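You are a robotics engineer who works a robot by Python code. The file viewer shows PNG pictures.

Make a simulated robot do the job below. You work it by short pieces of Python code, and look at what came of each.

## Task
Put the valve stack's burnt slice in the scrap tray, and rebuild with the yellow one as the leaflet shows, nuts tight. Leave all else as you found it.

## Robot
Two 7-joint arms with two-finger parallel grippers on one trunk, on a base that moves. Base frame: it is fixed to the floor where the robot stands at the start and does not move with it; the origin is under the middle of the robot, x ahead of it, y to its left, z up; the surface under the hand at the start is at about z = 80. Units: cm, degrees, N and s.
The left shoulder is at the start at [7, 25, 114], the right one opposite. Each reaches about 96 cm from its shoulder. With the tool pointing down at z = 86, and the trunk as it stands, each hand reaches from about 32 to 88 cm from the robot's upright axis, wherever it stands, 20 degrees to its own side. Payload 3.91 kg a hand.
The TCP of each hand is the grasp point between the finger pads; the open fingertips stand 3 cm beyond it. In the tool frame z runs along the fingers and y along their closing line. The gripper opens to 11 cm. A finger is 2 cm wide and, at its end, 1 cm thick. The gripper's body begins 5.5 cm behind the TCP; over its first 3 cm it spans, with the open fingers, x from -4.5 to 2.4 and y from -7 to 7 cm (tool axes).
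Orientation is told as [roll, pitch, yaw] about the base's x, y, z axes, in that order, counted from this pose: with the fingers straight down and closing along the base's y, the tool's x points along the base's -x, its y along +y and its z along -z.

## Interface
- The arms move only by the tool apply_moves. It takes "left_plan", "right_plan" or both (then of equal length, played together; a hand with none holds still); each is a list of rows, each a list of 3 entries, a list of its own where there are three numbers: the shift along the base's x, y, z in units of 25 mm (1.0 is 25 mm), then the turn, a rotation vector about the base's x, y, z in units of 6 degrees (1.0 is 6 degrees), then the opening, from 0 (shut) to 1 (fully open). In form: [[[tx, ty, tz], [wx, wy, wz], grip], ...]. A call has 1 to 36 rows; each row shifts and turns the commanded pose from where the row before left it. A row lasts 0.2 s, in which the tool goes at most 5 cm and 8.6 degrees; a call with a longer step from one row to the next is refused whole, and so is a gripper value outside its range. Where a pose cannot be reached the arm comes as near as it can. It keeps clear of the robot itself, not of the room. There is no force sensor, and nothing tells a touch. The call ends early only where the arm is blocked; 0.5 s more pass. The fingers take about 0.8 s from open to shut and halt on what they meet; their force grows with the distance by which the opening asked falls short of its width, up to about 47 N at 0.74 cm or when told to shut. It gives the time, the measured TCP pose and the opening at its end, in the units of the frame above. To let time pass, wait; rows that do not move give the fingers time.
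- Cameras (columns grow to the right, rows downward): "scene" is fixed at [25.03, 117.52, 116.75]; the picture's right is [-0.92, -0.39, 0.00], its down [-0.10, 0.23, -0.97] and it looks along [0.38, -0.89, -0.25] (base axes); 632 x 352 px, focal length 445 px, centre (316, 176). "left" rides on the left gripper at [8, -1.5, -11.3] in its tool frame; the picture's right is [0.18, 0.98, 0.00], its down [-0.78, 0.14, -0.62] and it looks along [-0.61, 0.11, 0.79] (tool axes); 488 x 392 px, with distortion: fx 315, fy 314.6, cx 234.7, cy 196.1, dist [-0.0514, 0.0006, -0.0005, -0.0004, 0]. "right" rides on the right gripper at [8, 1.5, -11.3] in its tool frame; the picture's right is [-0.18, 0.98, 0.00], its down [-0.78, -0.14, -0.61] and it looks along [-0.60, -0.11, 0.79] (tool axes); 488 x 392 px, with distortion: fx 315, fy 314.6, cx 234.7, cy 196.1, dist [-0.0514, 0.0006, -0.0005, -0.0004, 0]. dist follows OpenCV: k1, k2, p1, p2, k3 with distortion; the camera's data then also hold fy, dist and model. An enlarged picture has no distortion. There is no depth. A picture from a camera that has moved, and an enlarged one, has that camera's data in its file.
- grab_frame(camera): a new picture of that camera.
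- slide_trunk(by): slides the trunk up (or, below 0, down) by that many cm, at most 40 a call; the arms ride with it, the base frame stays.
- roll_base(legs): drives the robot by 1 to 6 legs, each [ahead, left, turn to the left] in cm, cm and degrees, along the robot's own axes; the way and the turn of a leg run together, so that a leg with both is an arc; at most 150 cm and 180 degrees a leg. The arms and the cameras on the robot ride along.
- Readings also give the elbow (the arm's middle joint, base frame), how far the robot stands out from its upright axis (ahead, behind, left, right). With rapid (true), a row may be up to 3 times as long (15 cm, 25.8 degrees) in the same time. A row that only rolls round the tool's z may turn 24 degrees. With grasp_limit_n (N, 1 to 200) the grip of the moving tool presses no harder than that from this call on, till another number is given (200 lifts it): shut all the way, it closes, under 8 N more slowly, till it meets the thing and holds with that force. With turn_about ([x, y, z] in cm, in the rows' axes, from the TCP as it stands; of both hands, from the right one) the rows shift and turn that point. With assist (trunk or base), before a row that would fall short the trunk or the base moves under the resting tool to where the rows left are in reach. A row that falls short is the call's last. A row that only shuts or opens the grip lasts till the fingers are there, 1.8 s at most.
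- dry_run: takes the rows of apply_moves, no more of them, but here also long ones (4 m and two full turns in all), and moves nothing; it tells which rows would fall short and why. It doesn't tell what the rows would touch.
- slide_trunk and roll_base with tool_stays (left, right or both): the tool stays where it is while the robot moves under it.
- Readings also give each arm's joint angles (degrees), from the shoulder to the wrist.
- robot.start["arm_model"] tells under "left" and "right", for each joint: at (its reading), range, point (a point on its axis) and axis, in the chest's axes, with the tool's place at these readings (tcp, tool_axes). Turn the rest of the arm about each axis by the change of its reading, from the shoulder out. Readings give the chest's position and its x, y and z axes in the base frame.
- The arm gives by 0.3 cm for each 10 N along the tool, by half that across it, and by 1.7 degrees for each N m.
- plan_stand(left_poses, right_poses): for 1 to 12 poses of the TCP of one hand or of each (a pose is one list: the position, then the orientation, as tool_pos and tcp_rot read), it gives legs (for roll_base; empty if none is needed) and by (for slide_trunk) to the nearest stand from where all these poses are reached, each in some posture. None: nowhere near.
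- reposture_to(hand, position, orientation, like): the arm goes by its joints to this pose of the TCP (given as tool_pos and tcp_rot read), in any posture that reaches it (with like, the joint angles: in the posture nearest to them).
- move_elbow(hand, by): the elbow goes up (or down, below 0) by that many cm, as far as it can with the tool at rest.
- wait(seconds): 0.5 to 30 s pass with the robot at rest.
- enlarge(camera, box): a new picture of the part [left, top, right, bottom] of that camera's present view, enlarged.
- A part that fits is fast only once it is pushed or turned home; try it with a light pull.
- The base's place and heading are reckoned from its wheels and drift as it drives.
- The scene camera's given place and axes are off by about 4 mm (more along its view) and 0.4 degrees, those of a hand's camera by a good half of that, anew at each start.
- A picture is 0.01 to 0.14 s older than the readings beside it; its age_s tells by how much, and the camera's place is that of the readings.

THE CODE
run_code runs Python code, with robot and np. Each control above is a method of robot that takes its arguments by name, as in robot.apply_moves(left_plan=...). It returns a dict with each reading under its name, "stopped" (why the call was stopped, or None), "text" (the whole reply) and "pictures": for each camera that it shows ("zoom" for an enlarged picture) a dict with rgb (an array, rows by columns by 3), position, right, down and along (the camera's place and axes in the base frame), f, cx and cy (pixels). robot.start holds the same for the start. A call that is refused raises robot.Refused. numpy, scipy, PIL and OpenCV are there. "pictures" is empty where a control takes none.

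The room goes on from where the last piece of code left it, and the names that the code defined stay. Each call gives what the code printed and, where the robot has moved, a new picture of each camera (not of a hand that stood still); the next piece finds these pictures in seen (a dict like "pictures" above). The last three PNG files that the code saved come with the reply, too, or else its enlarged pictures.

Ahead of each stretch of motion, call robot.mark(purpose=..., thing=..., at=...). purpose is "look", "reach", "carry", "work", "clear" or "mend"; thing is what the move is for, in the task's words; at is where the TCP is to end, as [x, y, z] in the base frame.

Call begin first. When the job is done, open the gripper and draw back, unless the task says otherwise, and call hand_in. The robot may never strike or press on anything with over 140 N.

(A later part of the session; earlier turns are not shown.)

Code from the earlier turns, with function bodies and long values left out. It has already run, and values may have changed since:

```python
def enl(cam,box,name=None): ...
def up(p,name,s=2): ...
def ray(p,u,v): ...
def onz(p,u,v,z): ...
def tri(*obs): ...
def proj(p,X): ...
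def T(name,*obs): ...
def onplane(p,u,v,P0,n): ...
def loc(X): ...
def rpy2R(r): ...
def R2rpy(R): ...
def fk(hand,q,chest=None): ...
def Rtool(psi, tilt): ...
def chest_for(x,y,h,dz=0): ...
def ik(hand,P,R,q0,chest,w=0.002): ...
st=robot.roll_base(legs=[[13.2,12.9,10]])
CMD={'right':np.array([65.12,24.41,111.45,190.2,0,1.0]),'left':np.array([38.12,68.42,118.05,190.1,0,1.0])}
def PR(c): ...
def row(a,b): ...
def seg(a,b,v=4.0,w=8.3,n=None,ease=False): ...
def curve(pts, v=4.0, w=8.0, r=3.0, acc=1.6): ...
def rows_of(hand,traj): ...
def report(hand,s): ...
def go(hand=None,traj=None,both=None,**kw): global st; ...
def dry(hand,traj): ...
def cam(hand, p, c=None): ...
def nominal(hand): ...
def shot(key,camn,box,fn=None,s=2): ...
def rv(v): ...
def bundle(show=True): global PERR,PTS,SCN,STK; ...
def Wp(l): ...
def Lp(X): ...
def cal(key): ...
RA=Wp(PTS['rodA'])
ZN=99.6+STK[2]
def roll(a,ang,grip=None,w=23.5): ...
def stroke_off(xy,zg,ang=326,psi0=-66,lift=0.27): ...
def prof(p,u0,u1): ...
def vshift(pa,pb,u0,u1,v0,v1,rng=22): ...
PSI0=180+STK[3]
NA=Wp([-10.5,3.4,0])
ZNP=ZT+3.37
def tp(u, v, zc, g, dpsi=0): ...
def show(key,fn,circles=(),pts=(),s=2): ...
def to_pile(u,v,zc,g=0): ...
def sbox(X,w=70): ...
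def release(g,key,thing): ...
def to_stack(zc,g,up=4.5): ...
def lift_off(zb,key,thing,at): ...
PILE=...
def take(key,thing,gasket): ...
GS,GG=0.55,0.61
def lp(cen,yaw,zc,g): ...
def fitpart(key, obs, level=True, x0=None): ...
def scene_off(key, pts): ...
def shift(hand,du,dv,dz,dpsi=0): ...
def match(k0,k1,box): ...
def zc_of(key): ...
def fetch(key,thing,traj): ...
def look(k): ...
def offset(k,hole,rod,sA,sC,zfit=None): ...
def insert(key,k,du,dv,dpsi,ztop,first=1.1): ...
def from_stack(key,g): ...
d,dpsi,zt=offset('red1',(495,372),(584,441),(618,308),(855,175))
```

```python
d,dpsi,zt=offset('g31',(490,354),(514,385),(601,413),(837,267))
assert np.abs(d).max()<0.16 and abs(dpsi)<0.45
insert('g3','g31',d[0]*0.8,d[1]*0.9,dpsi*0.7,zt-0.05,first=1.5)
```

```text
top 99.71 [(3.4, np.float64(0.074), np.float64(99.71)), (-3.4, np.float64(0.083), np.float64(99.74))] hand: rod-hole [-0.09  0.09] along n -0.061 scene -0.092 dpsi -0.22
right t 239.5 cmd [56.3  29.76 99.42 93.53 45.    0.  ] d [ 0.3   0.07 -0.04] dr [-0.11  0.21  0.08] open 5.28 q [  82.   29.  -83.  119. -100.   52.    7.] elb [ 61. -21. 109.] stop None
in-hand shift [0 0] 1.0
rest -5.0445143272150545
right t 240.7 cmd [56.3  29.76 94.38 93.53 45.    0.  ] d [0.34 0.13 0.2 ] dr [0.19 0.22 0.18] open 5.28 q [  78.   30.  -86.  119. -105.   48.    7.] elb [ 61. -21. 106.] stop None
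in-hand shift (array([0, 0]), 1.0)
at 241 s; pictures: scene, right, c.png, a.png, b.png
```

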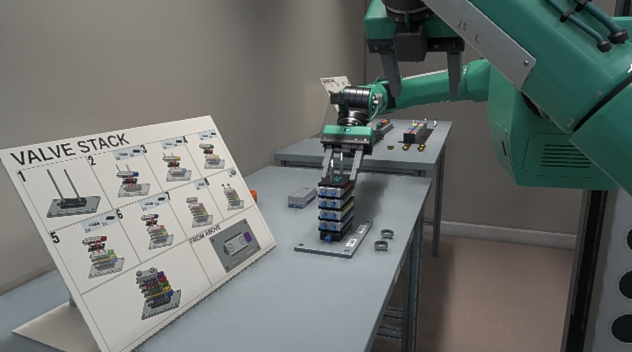

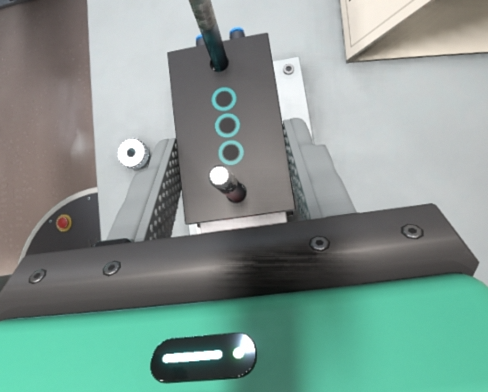

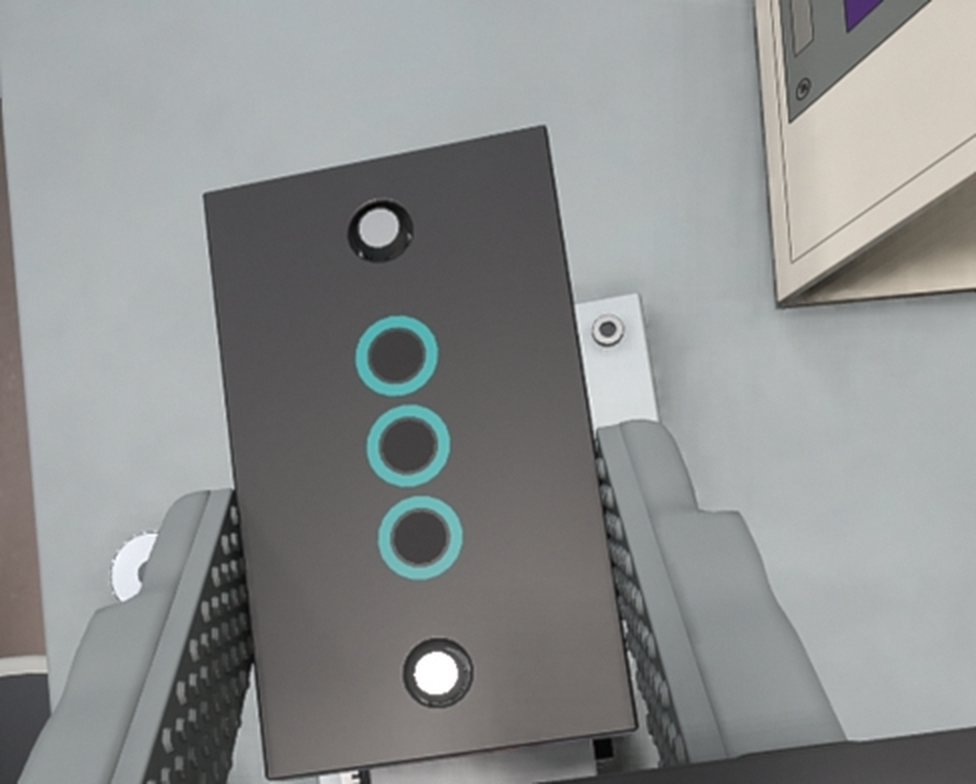

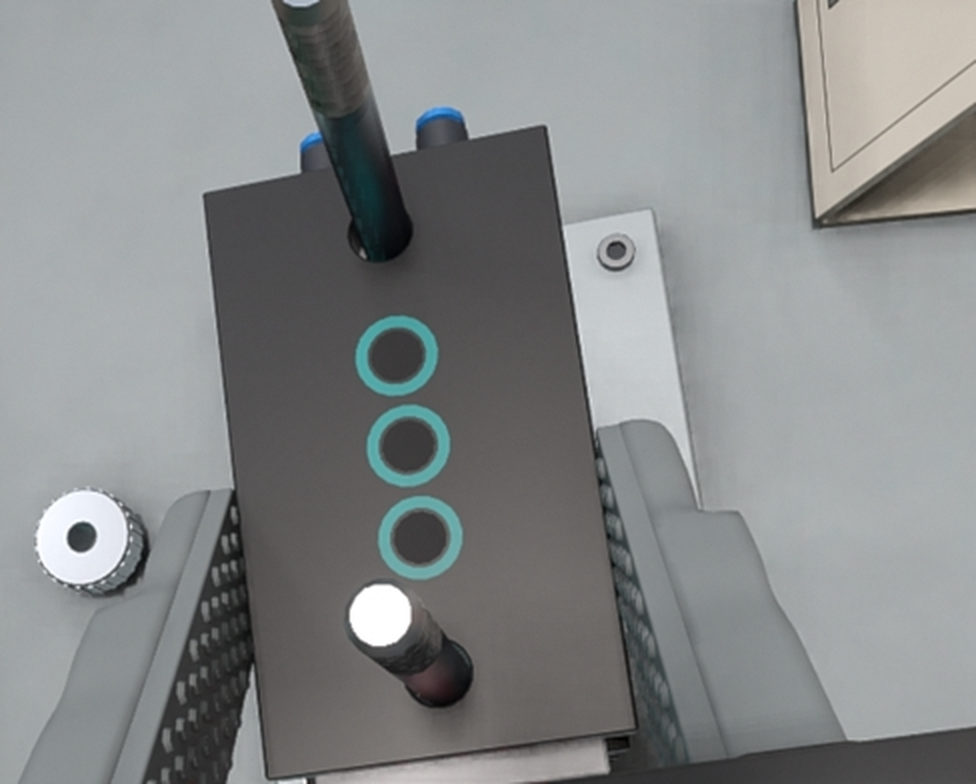

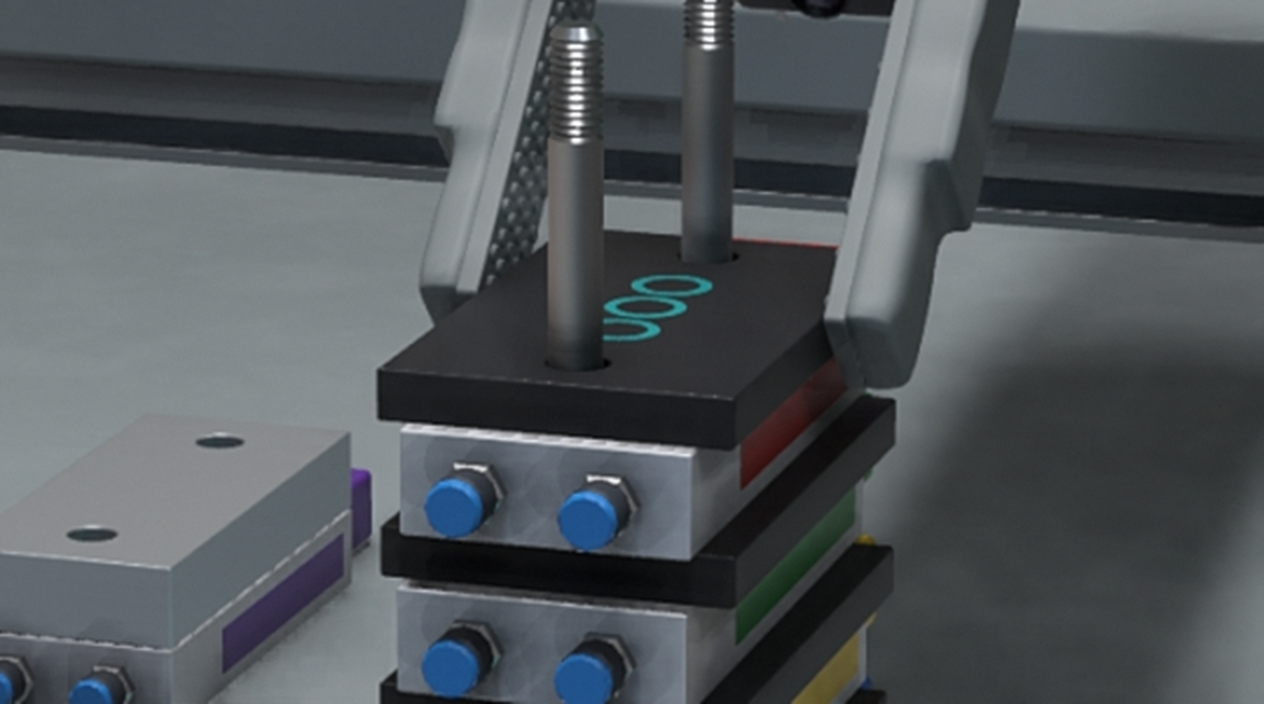

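```python
release(GG,'x',"top gasket")
PILE['purple']=(16,-21,80.2)
fetch('purple',"purple slice and end cap",from_stack('purple',0.6))
shot('is_purple1','scene',[308,130,358,158],'b.png')
```

```text
right t 241.9 cmd [56.3  29.76 94.38 93.53 45.    0.61] d [0.21 0.22 0.  ] dr [-0.12  0.28  0.05] open 6.65 q [  78.   29.  -86.  119. -105.   48.    7.] elb [ 61. -20. 107.] stop None
right t 245.1 cmd [73.69  9.75 83.12 93.68 45.    0.6 ] d [ 0.54 -0.06 -0.18] dr [-0.01  0.21  0.03] open 6.65 q [ 65.  49. -81.  96. -72.  48. -53.] elb [ 53. -33. 103.] stop None
shift since release (px, 33 per cm) [ -3 -13] 0.98
right t 246.6 cmd [73.69  9.75 83.12 93.68 45.    0.  ] d [ 0.18 -0.03 -0.12] dr [-0.01  0.21  0.03] open 4.4 q [ 65.  49. -81.  96. -73.  48. -52.] elb [ 53. -34. 103.] stop None
right t 249.8 cmd [ 56.38  29.68 101.82  93.68  45.     0.  ] d [ 0.43  0.18 -0.05] dr [-0.21  0.13 -0.04] open 4.4 q [ 87.  30. -85. 119. -96.  50.   8.] elb [ 62. -20. 112.] stop None
at 250 s; pictures: scene, right, c.png, a.png, b.png
```

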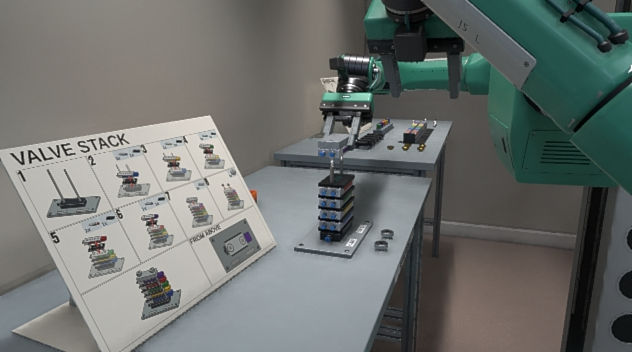

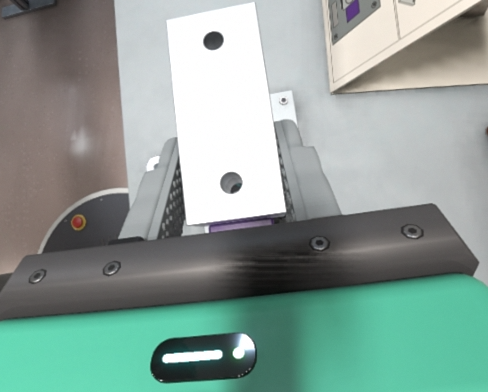

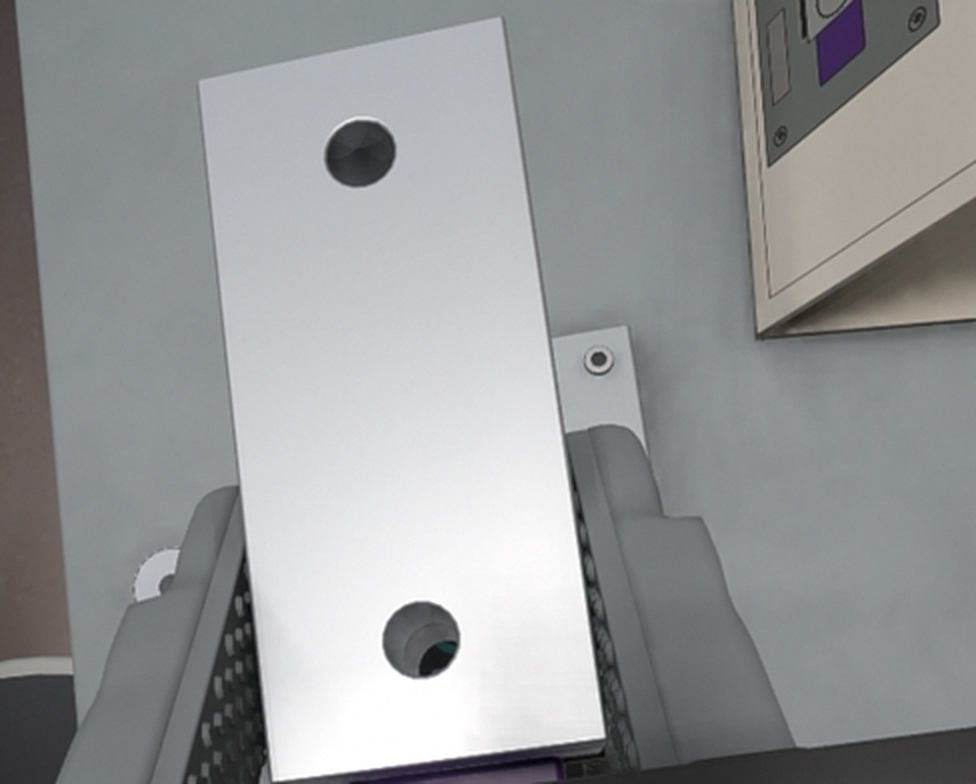

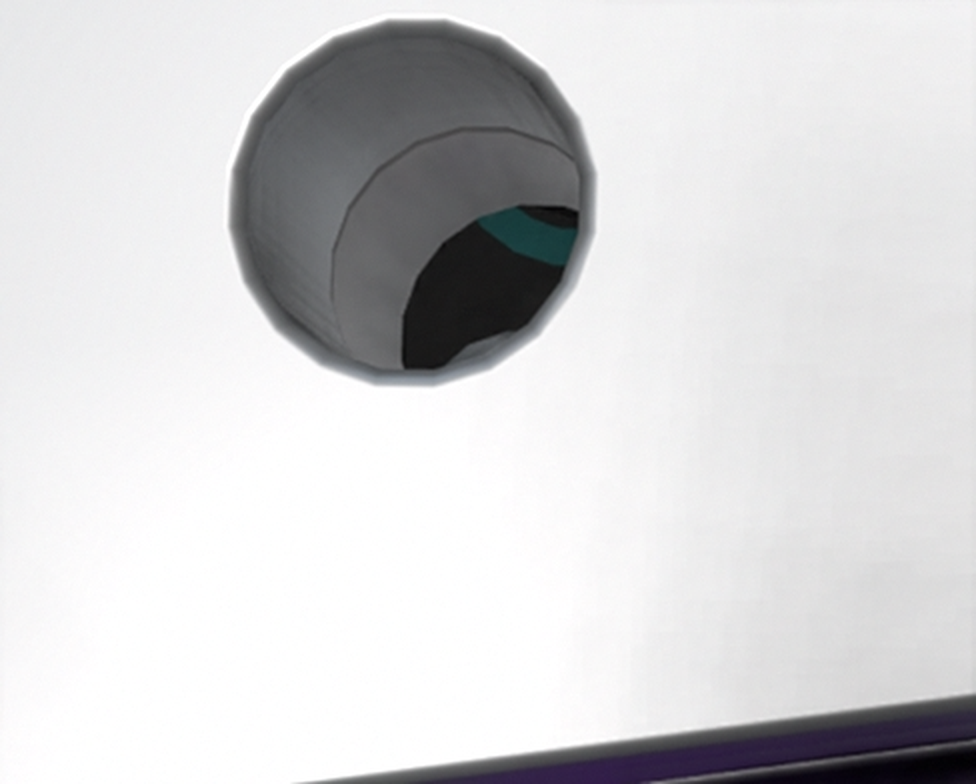

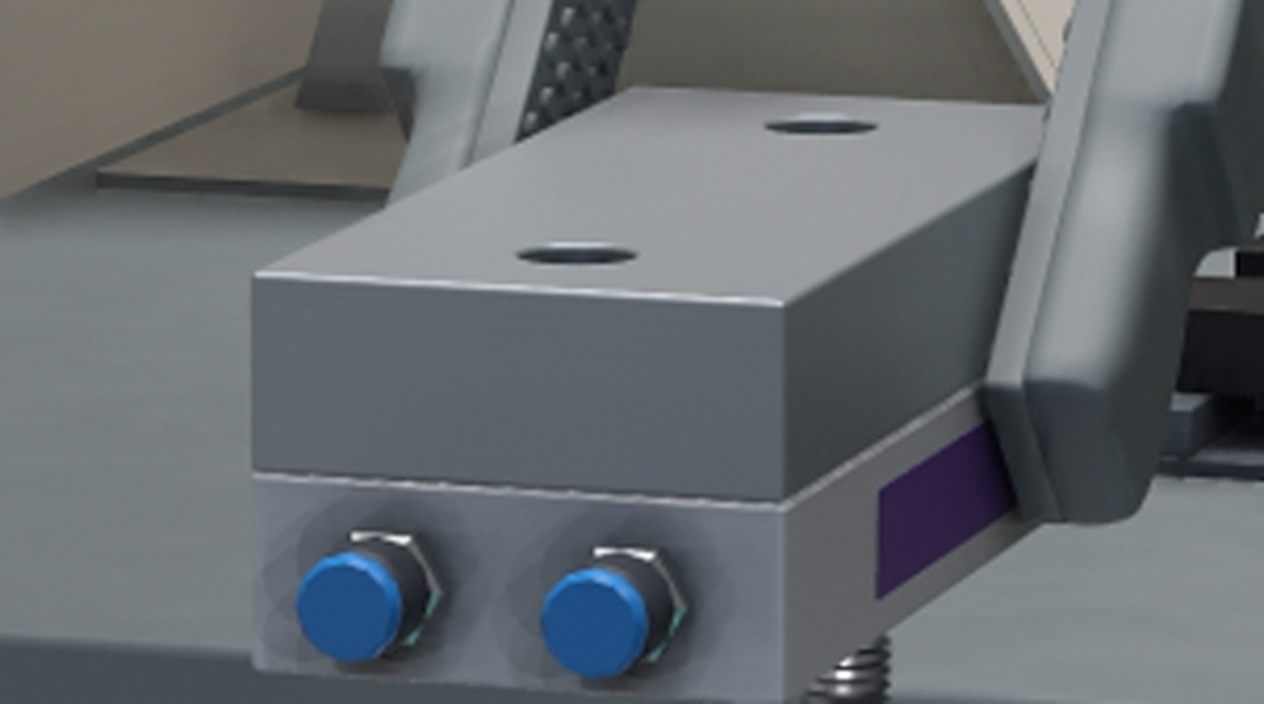

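```python
d,dpsi,zt=offset('purple1',(412,200),(524,432),(576,255),(820,126))
go('right',seg(CMD['right'],shift('right',d[0],d[1]*0.95,-0.3,dpsi*0.7),n=2)); look('purple2'); shot('is_purple2','scene',[308,130,358,158],'b.png')
```

```text
top 102.07 [(3.4, np.float64(0.278), np.float64(102.0)), (-3.4, np.float64(0.245), np.float64(102.04))] hand: rod-hole [-0.15 -0.23] along n -0.21 scene -0.254 dpsi 0.15
right t 250.4 cmd [ 56.24  29.46 101.52  93.79  45.     0.  ] d [ 0.46  0.21 -0.01] dr [-0.3   0.05 -0.12] open 4.4 q [ 87.  30. -85. 120. -97.  50.   8.] elb [ 62. -21. 112.] stop None
at 250 s; pictures: scene, right, c.png, a.png, b.png
```

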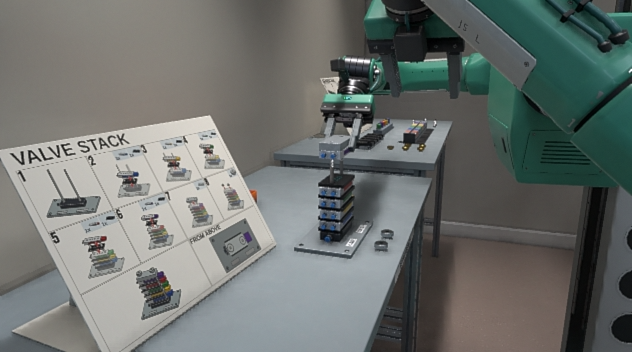

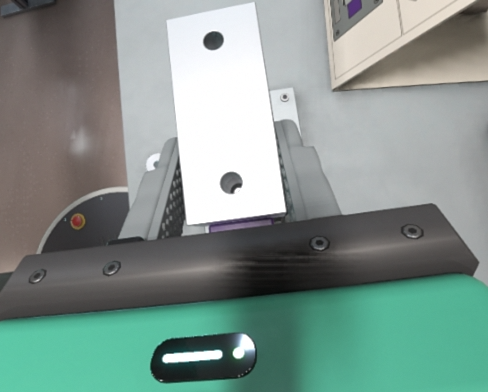

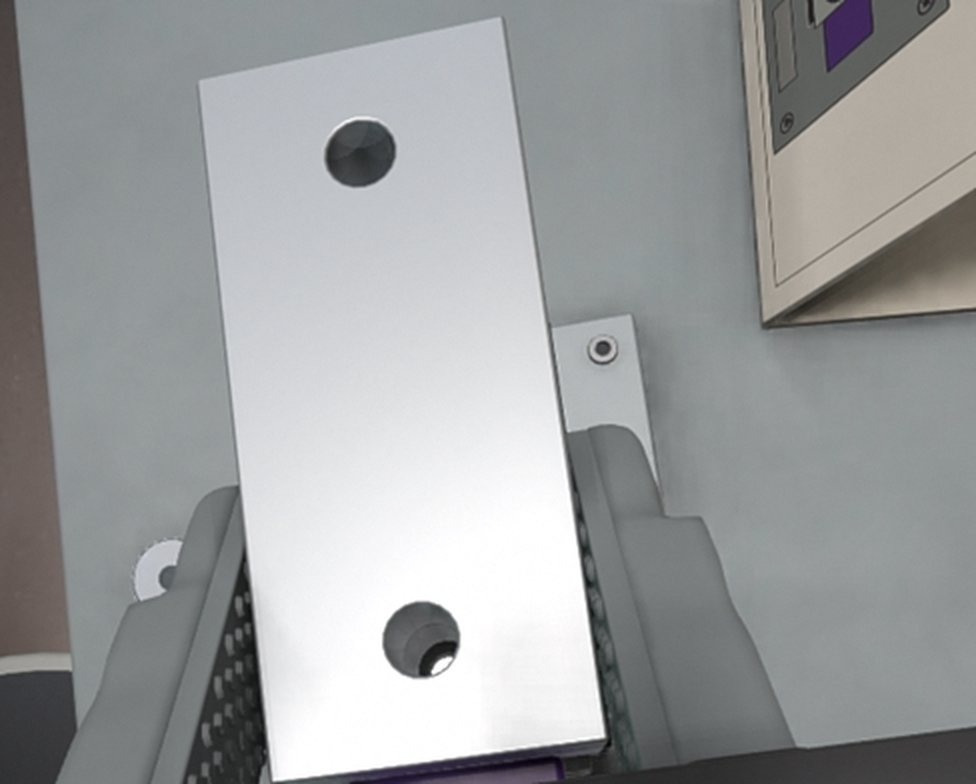

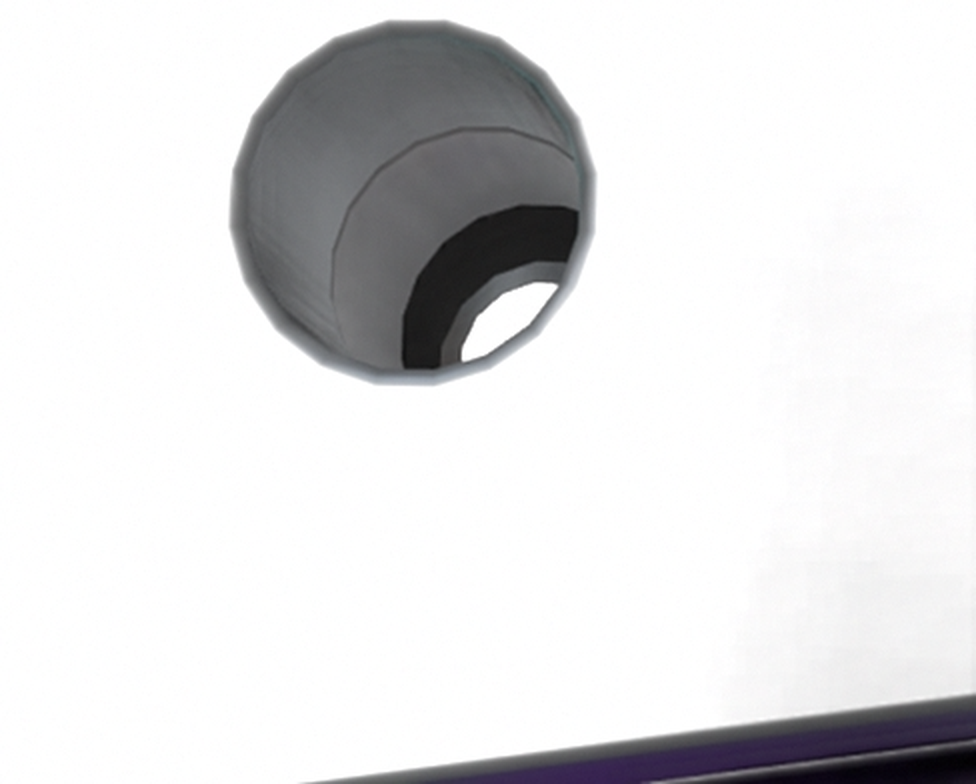

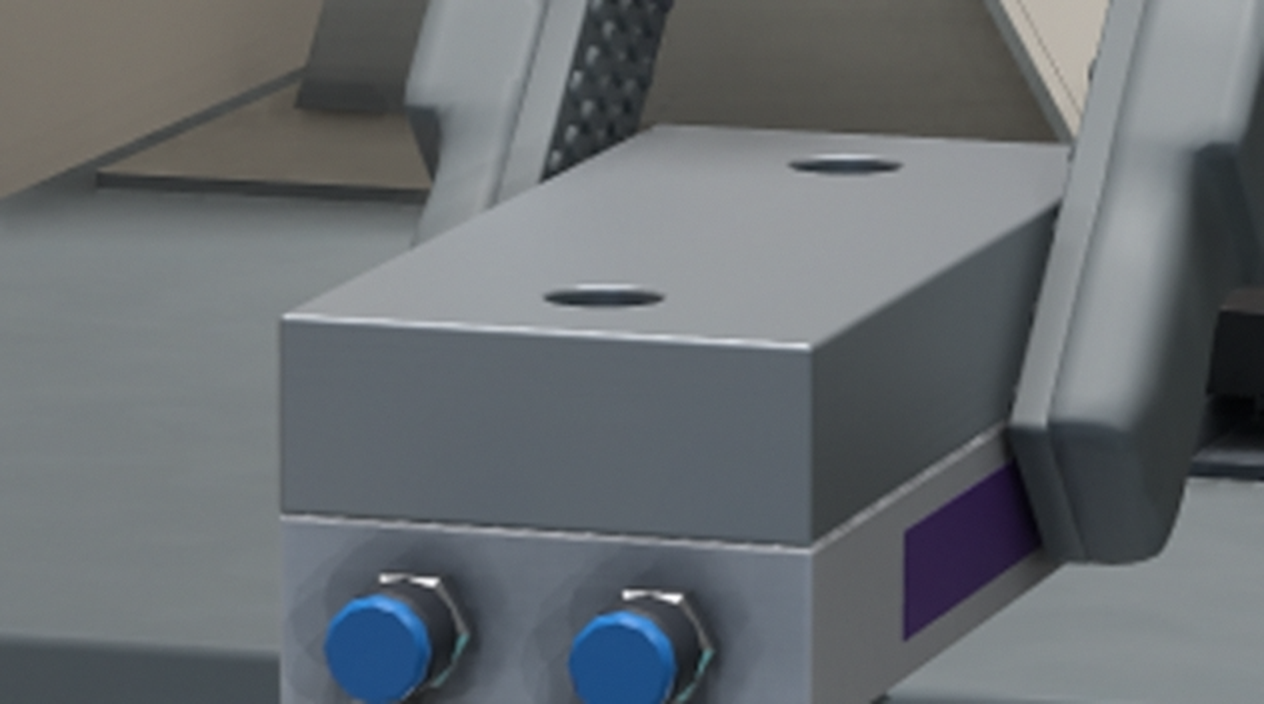

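```python
d,dpsi,zt=offset('purple2',(412,201),(546,366),(604,296),(845,164))
assert np.abs(d).max()<0.12
insert('purple','purple2',d[0],d[1]*0.9,dpsi*0.6,zt-0.05,first=2.3)
```

```text
top 101.7 [(3.4, np.float64(0.055), np.float64(101.67)), (-3.4, np.float64(0.03), np.float64(101.71))] hand: rod-hole [-0.01 -0.05] along n -0.024 scene -0.039 dpsi 0.08
right t 251.4 cmd [56.23 29.41 99.22 93.84 45.    0.  ] d [ 0.36  0.12 -0.03] dr [-0.21  0.13 -0.09] open 4.4 q [ 84.  30. -86. 120. -99.  48.   8.] elb [ 62. -21. 111.] stop None
in-hand shift [0 0] 1.0
rest -3.0382353538946063
right t 253.0 cmd [56.23 29.41 96.18 93.84 45.    0.  ] d [ 0.36  0.1  -0.01] dr [-0.21  0.13 -0.09] open 4.4 q [  82.   30.  -88.  119. -103.   47.    8.] elb [ 61. -21. 109.] stop None
in-hand shift (array([ 37, 251]), 0.49)
at 253 s; pictures: scene, right, c.png, a.png, b.png
```

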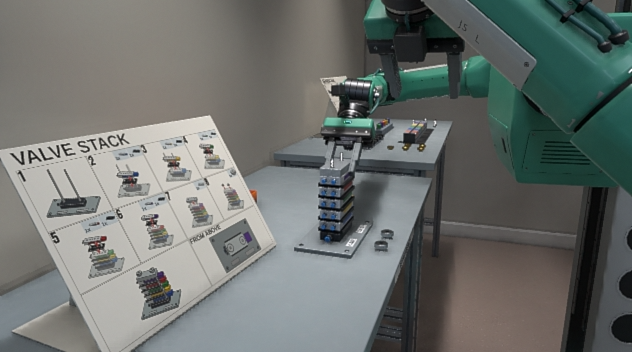

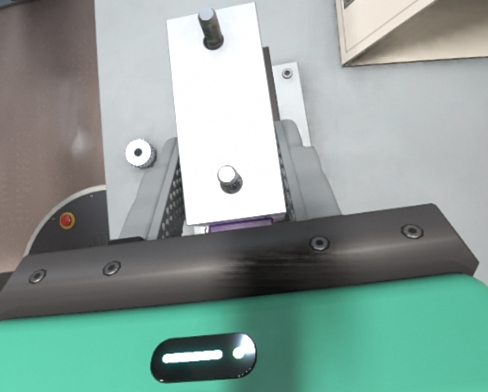

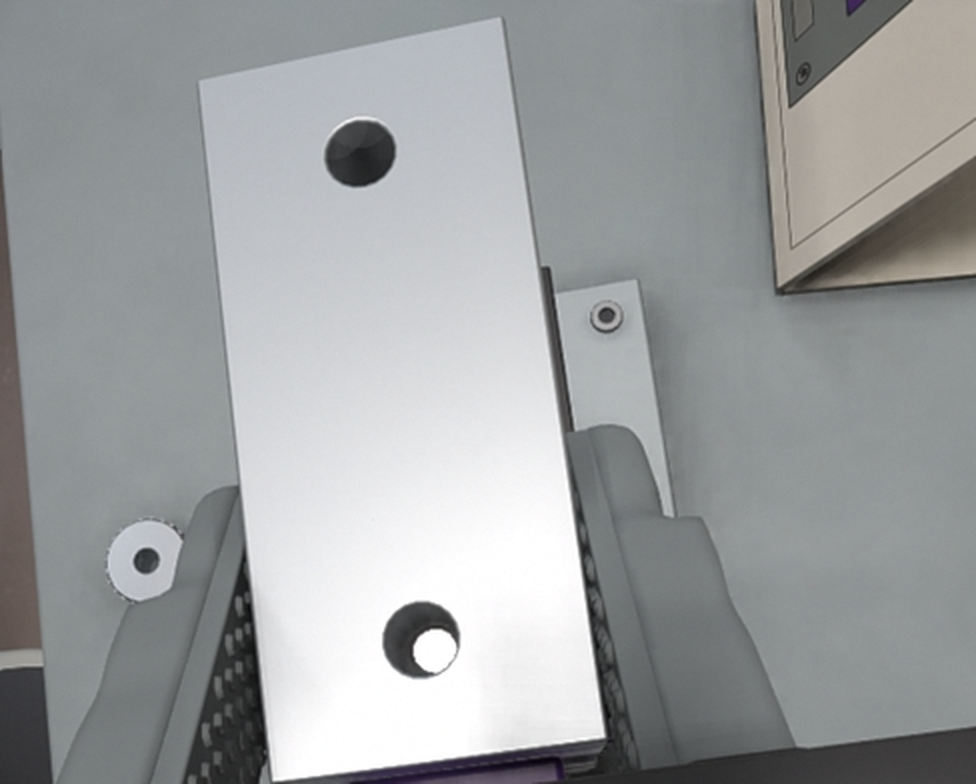

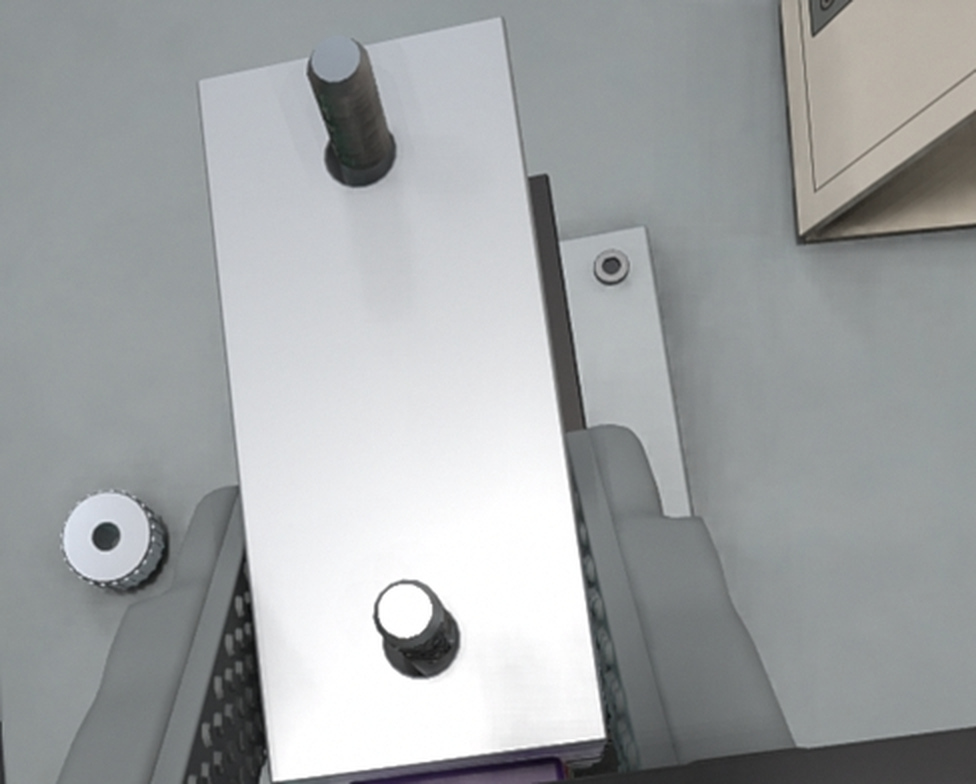

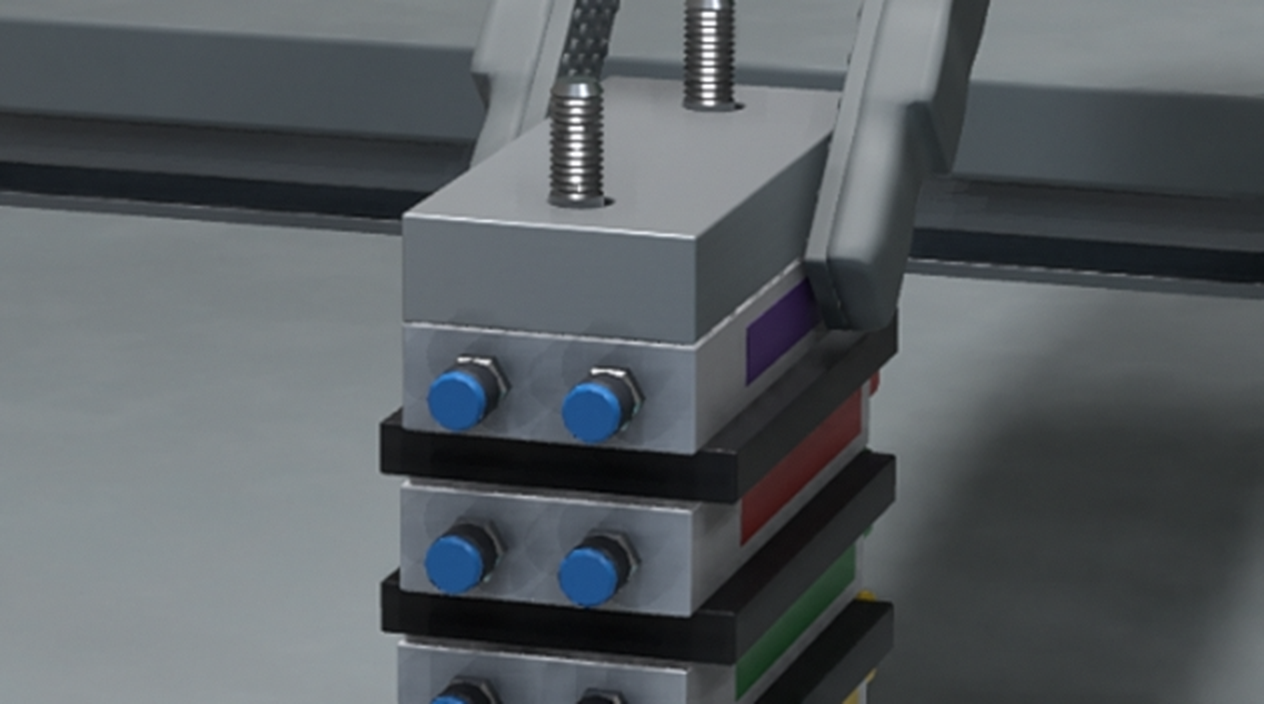

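```python
release(0.6,'x',"purple slice and end cap")
a=CMD['right'].copy()
hv=a.copy();hv[2]=103.3;hv[3]+=4;hv[4]=40
e=np.array([NA[0],NA[1],ZNP,PSI0,0,0.4])
robot.mark(purpose="reach",thing="air-side nut",at=list(e[:3]))
tr=curve([a,a+[0,0,3,0,0,0],hv,[NA[0]+1,NA[1]-1.5,103,140,6,0.55],[NA[0],NA[1],89,PSI0,0,0.4],e+[0,0,1.2,0,0,0]],v=3.5,r=[1,2,4,2],w=8.2)
tr+=seg(tr[-1],e,n=2)
dry('right',tr); go('right',tr)
shot('n1','right',[160,90,310,210],'a.png'); shot('sn1','scene',[310,150,362,179],'b.png')
```

```text
right t 253.6 cmd [56.23 29.41 96.18 93.84 45.    0.6 ] d [0.47 0.21 0.17] dr [-0.31  0.12 -0.1 ] open 6.59 q [  82.   30.  -88.  119. -103.   47.    8.] elb [ 61. -21. 109.] stop None
20 every row is in reach
right t 258.0 cmd [ 45.49  35.31  83.46 183.68   0.     0.4 ] d [ 0.37  0.2  -0.1 ] dr [-0.21  0.09  0.22] open 4.36 q [  88.   -5. -106.  103.  -96.   76.  -65.] elb [ 61.   3. 112.] stop None
at 258 s; pictures: scene, right, a.png, b.png
```

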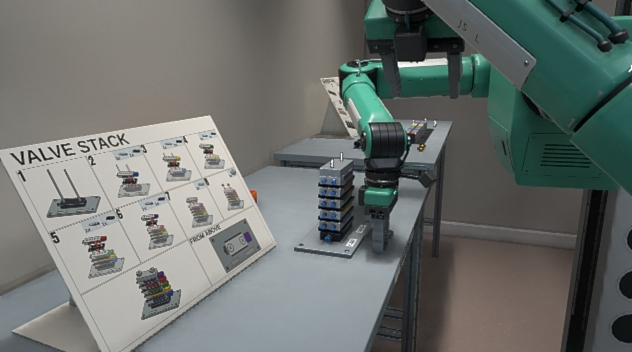

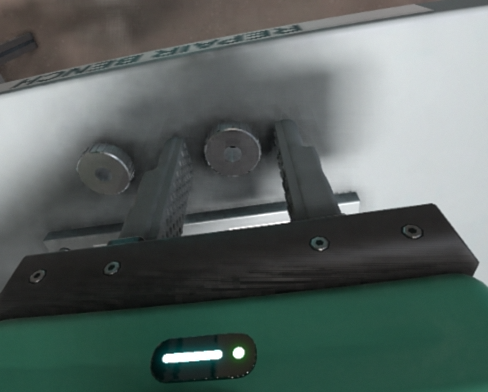

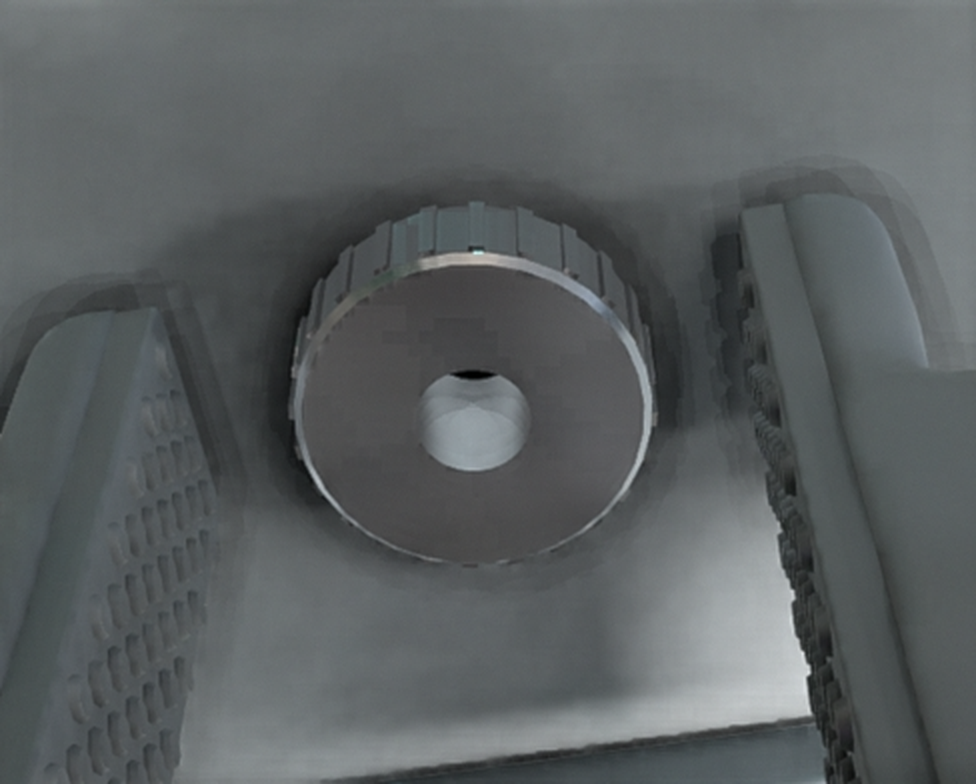

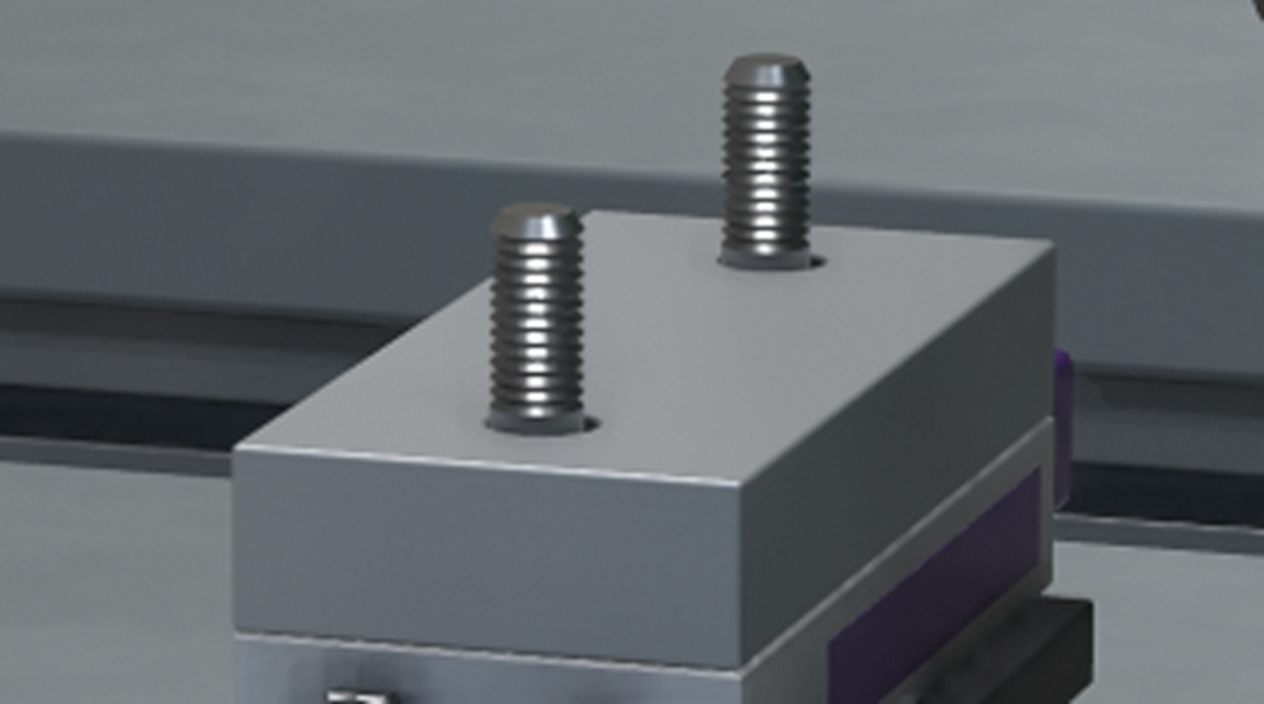

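```python
a=shift('right',-0.12,0.05,0.03); b=a.copy(); b[5]=0
robot.mark(purpose="carry",thing="air-side nut",at=[RA[0],RA[1],ZN+0.5])
go('right',[a,b]); assert 2.45<st['right_opening']<2.85
shot('n2','right',[160,90,310,210],'c.png')
def nut_to(R):
    b=CMD['right'].copy()
    return curve([b,np.r_[b[:2],92,PSI0,0,0],np.r_[b[:2],103.6,PSI0+25,0,0],[R[0],R[1],103.6,256,0,0],[R[0],R[1],101.9,262,0,0]],v=3.5,r=[2,4,1.2],acc=1.3)
tr=nut_to(RA); dry('right',tr); go('right',tr)
shot('n3','right',[160,90,310,210],'a.png'); shot('sn3','scene',[308,140,358,168],'b.png')
```

```text
right t 258.7 cmd [ 45.37  35.36  83.49 183.68   0.     0.  ] d [ 0.35  0.18 -0.14] dr [-0.31  0.08  0.12] open 2.56 q [  88.   -5. -106.  103.  -96.   76.  -64.] elb [ 61.   3. 112.] stop None
16 every row is in reach
right t 262.3 cmd [ 55.96  36.   101.9  262.     0.     0.  ] d [ 0.16  0.12 -0.17] dr [-0.1   0.01 -0.1 ] open 2.56 q [  96.    1.  -87.   93.  -84.   93. -159.] elb [ 62.  -1. 119.] stop None
at 262 s; pictures: scene, right, c.png, a.png, b.png
```

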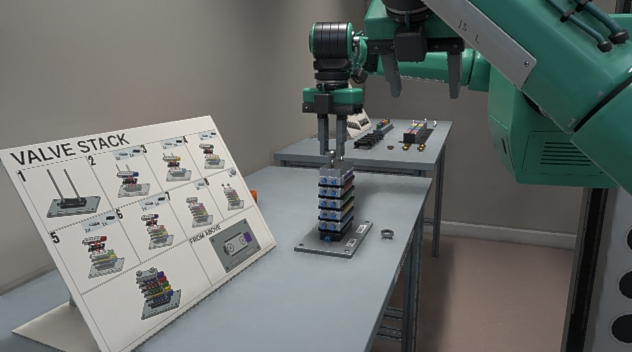

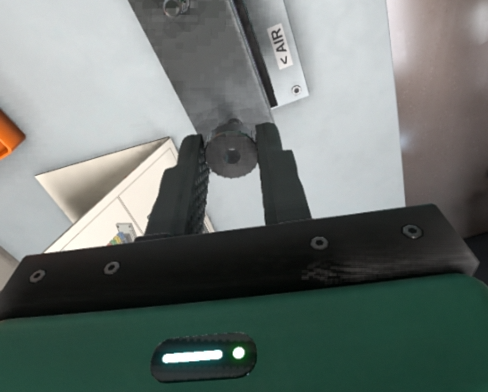

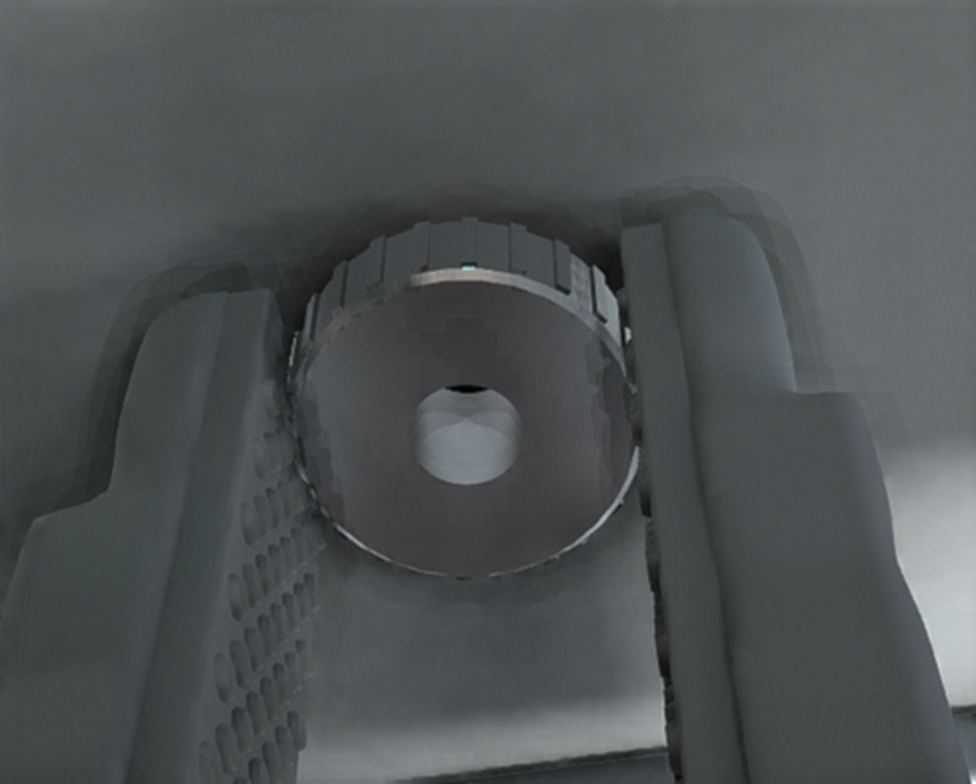

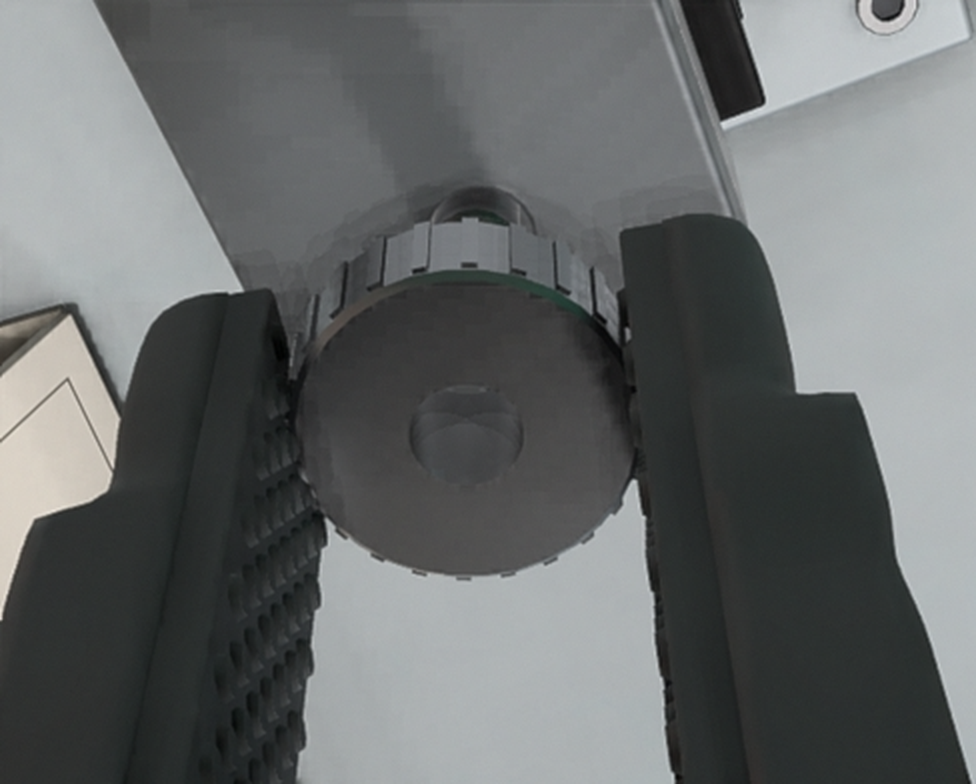

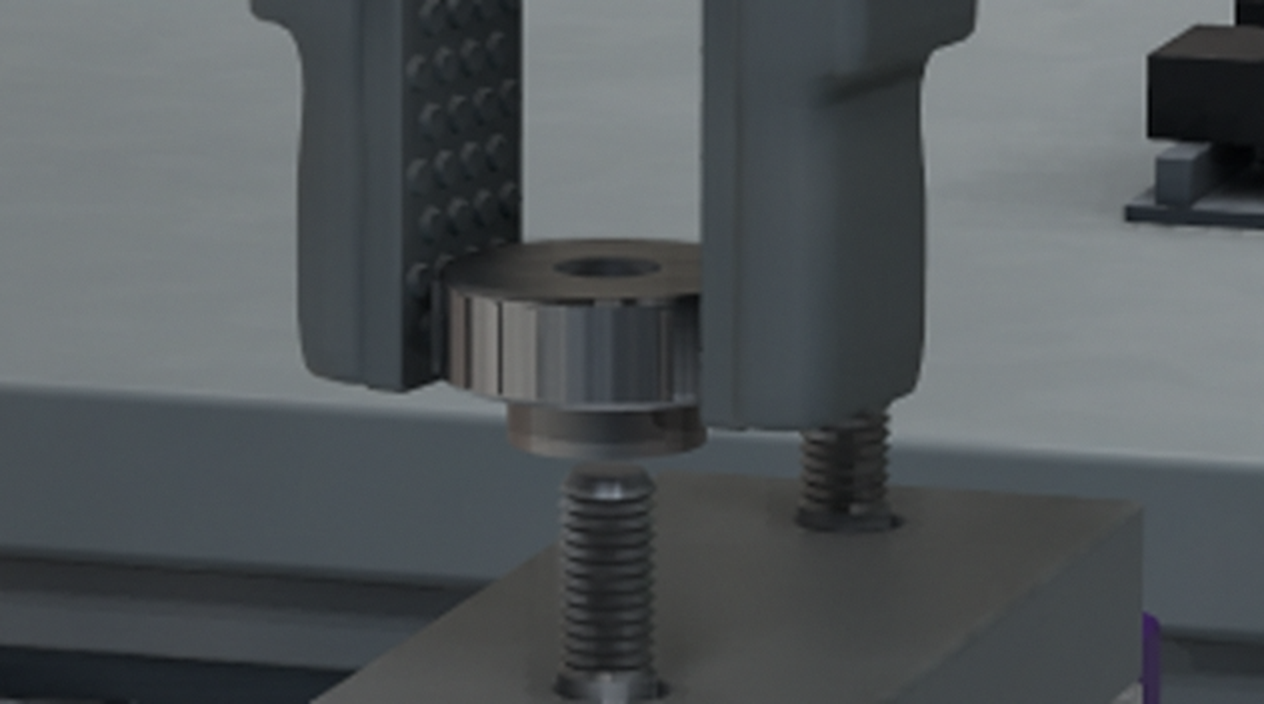

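```python
shot('n3z','right',[200,100,275,160])
show('n3z','a.png',[([RA[0],RA[1],96.42],0.4,(255,0,0)),([RA[0],RA[1],96.62],0.38,(0,255,0))],[(Wp(PTS['b-+']),(255,0,0))])
print(onz(cal('n3'),887/2,6/2,81.2),Wp(PTS['b-+']))
P,R=PR(CMD['right']); print(R.T@(onz(cal('n3'),466/2,434/2,CMD['right'][2]-3+1.02)-P))
print(scene_off('sn3',[(3.4,608,267),(3.4,608,440)]))
```

```text
[50.81 41.28 81.2 ] [50.84 41.07 81.22]
[0.01 0.   1.98]
([(3.4, np.float64(0.019), np.float64(99.88)), (3.4, np.float64(0.015), np.float64(98.47))], array([0.96, 0.3 , 0.  ]))
at 262 s; pictures: a.png
```

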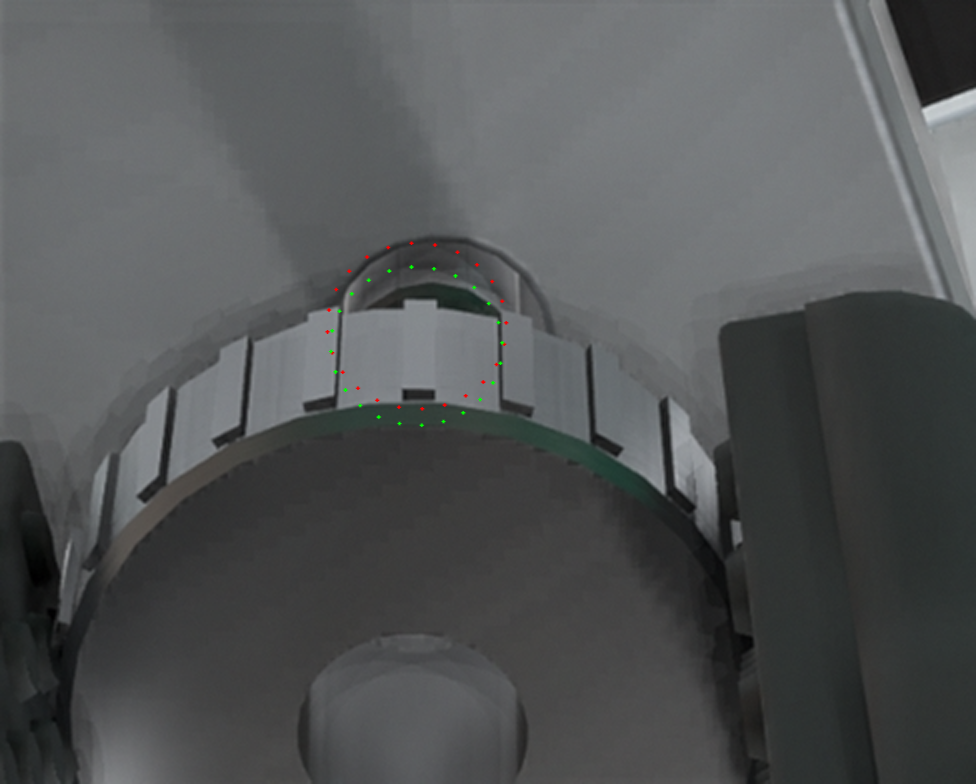

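```python
t=[shift('right',-0.02,0.03,-0.2)]; t+=seg(t[0],shift('right',-0.02,0.03,-0.9),n=2)
go('right',t); shot('sn4','scene',[308,146,358,174],'c.png'); shot('n4','right',[160,90,310,210])
print(match('n3','n4',(170,130,300,260)))
assert np.abs(match('n3','n4',(170,130,300,260))[0]).max()<=1
go('right',seg(CMD['right'],shift('right',0,0,-0.95),n=3))
shot('n5','right',[160,90,310,210],'a.png'); shot('sn5','scene',[308,146,358,174],'b.png')
```

```text
right t 263.2 cmd [ 55.94  36.03 101.   262.     0.     0.  ] d [ 0.34  0.13 -0.04] dr [-0.11 -0.09 -0.1 ] open 2.56 q [  96.    1.  -87.   93.  -84.   92. -159.] elb [ 62.  -1. 118.] stop None
(array([0, 0]), 0.62)
right t 264.1 cmd [ 55.94  36.03 100.05 262.     0.     0.  ] d [0.28 0.15 0.15] dr [-0.01 -0.1  -0.1 ] open 2.56 q [  95.    1.  -88.   93.  -85.   92. -159.] elb [ 62.  -1. 118.] stop None
at 264 s; pictures: scene, right, c.png, a.png, b.png
```

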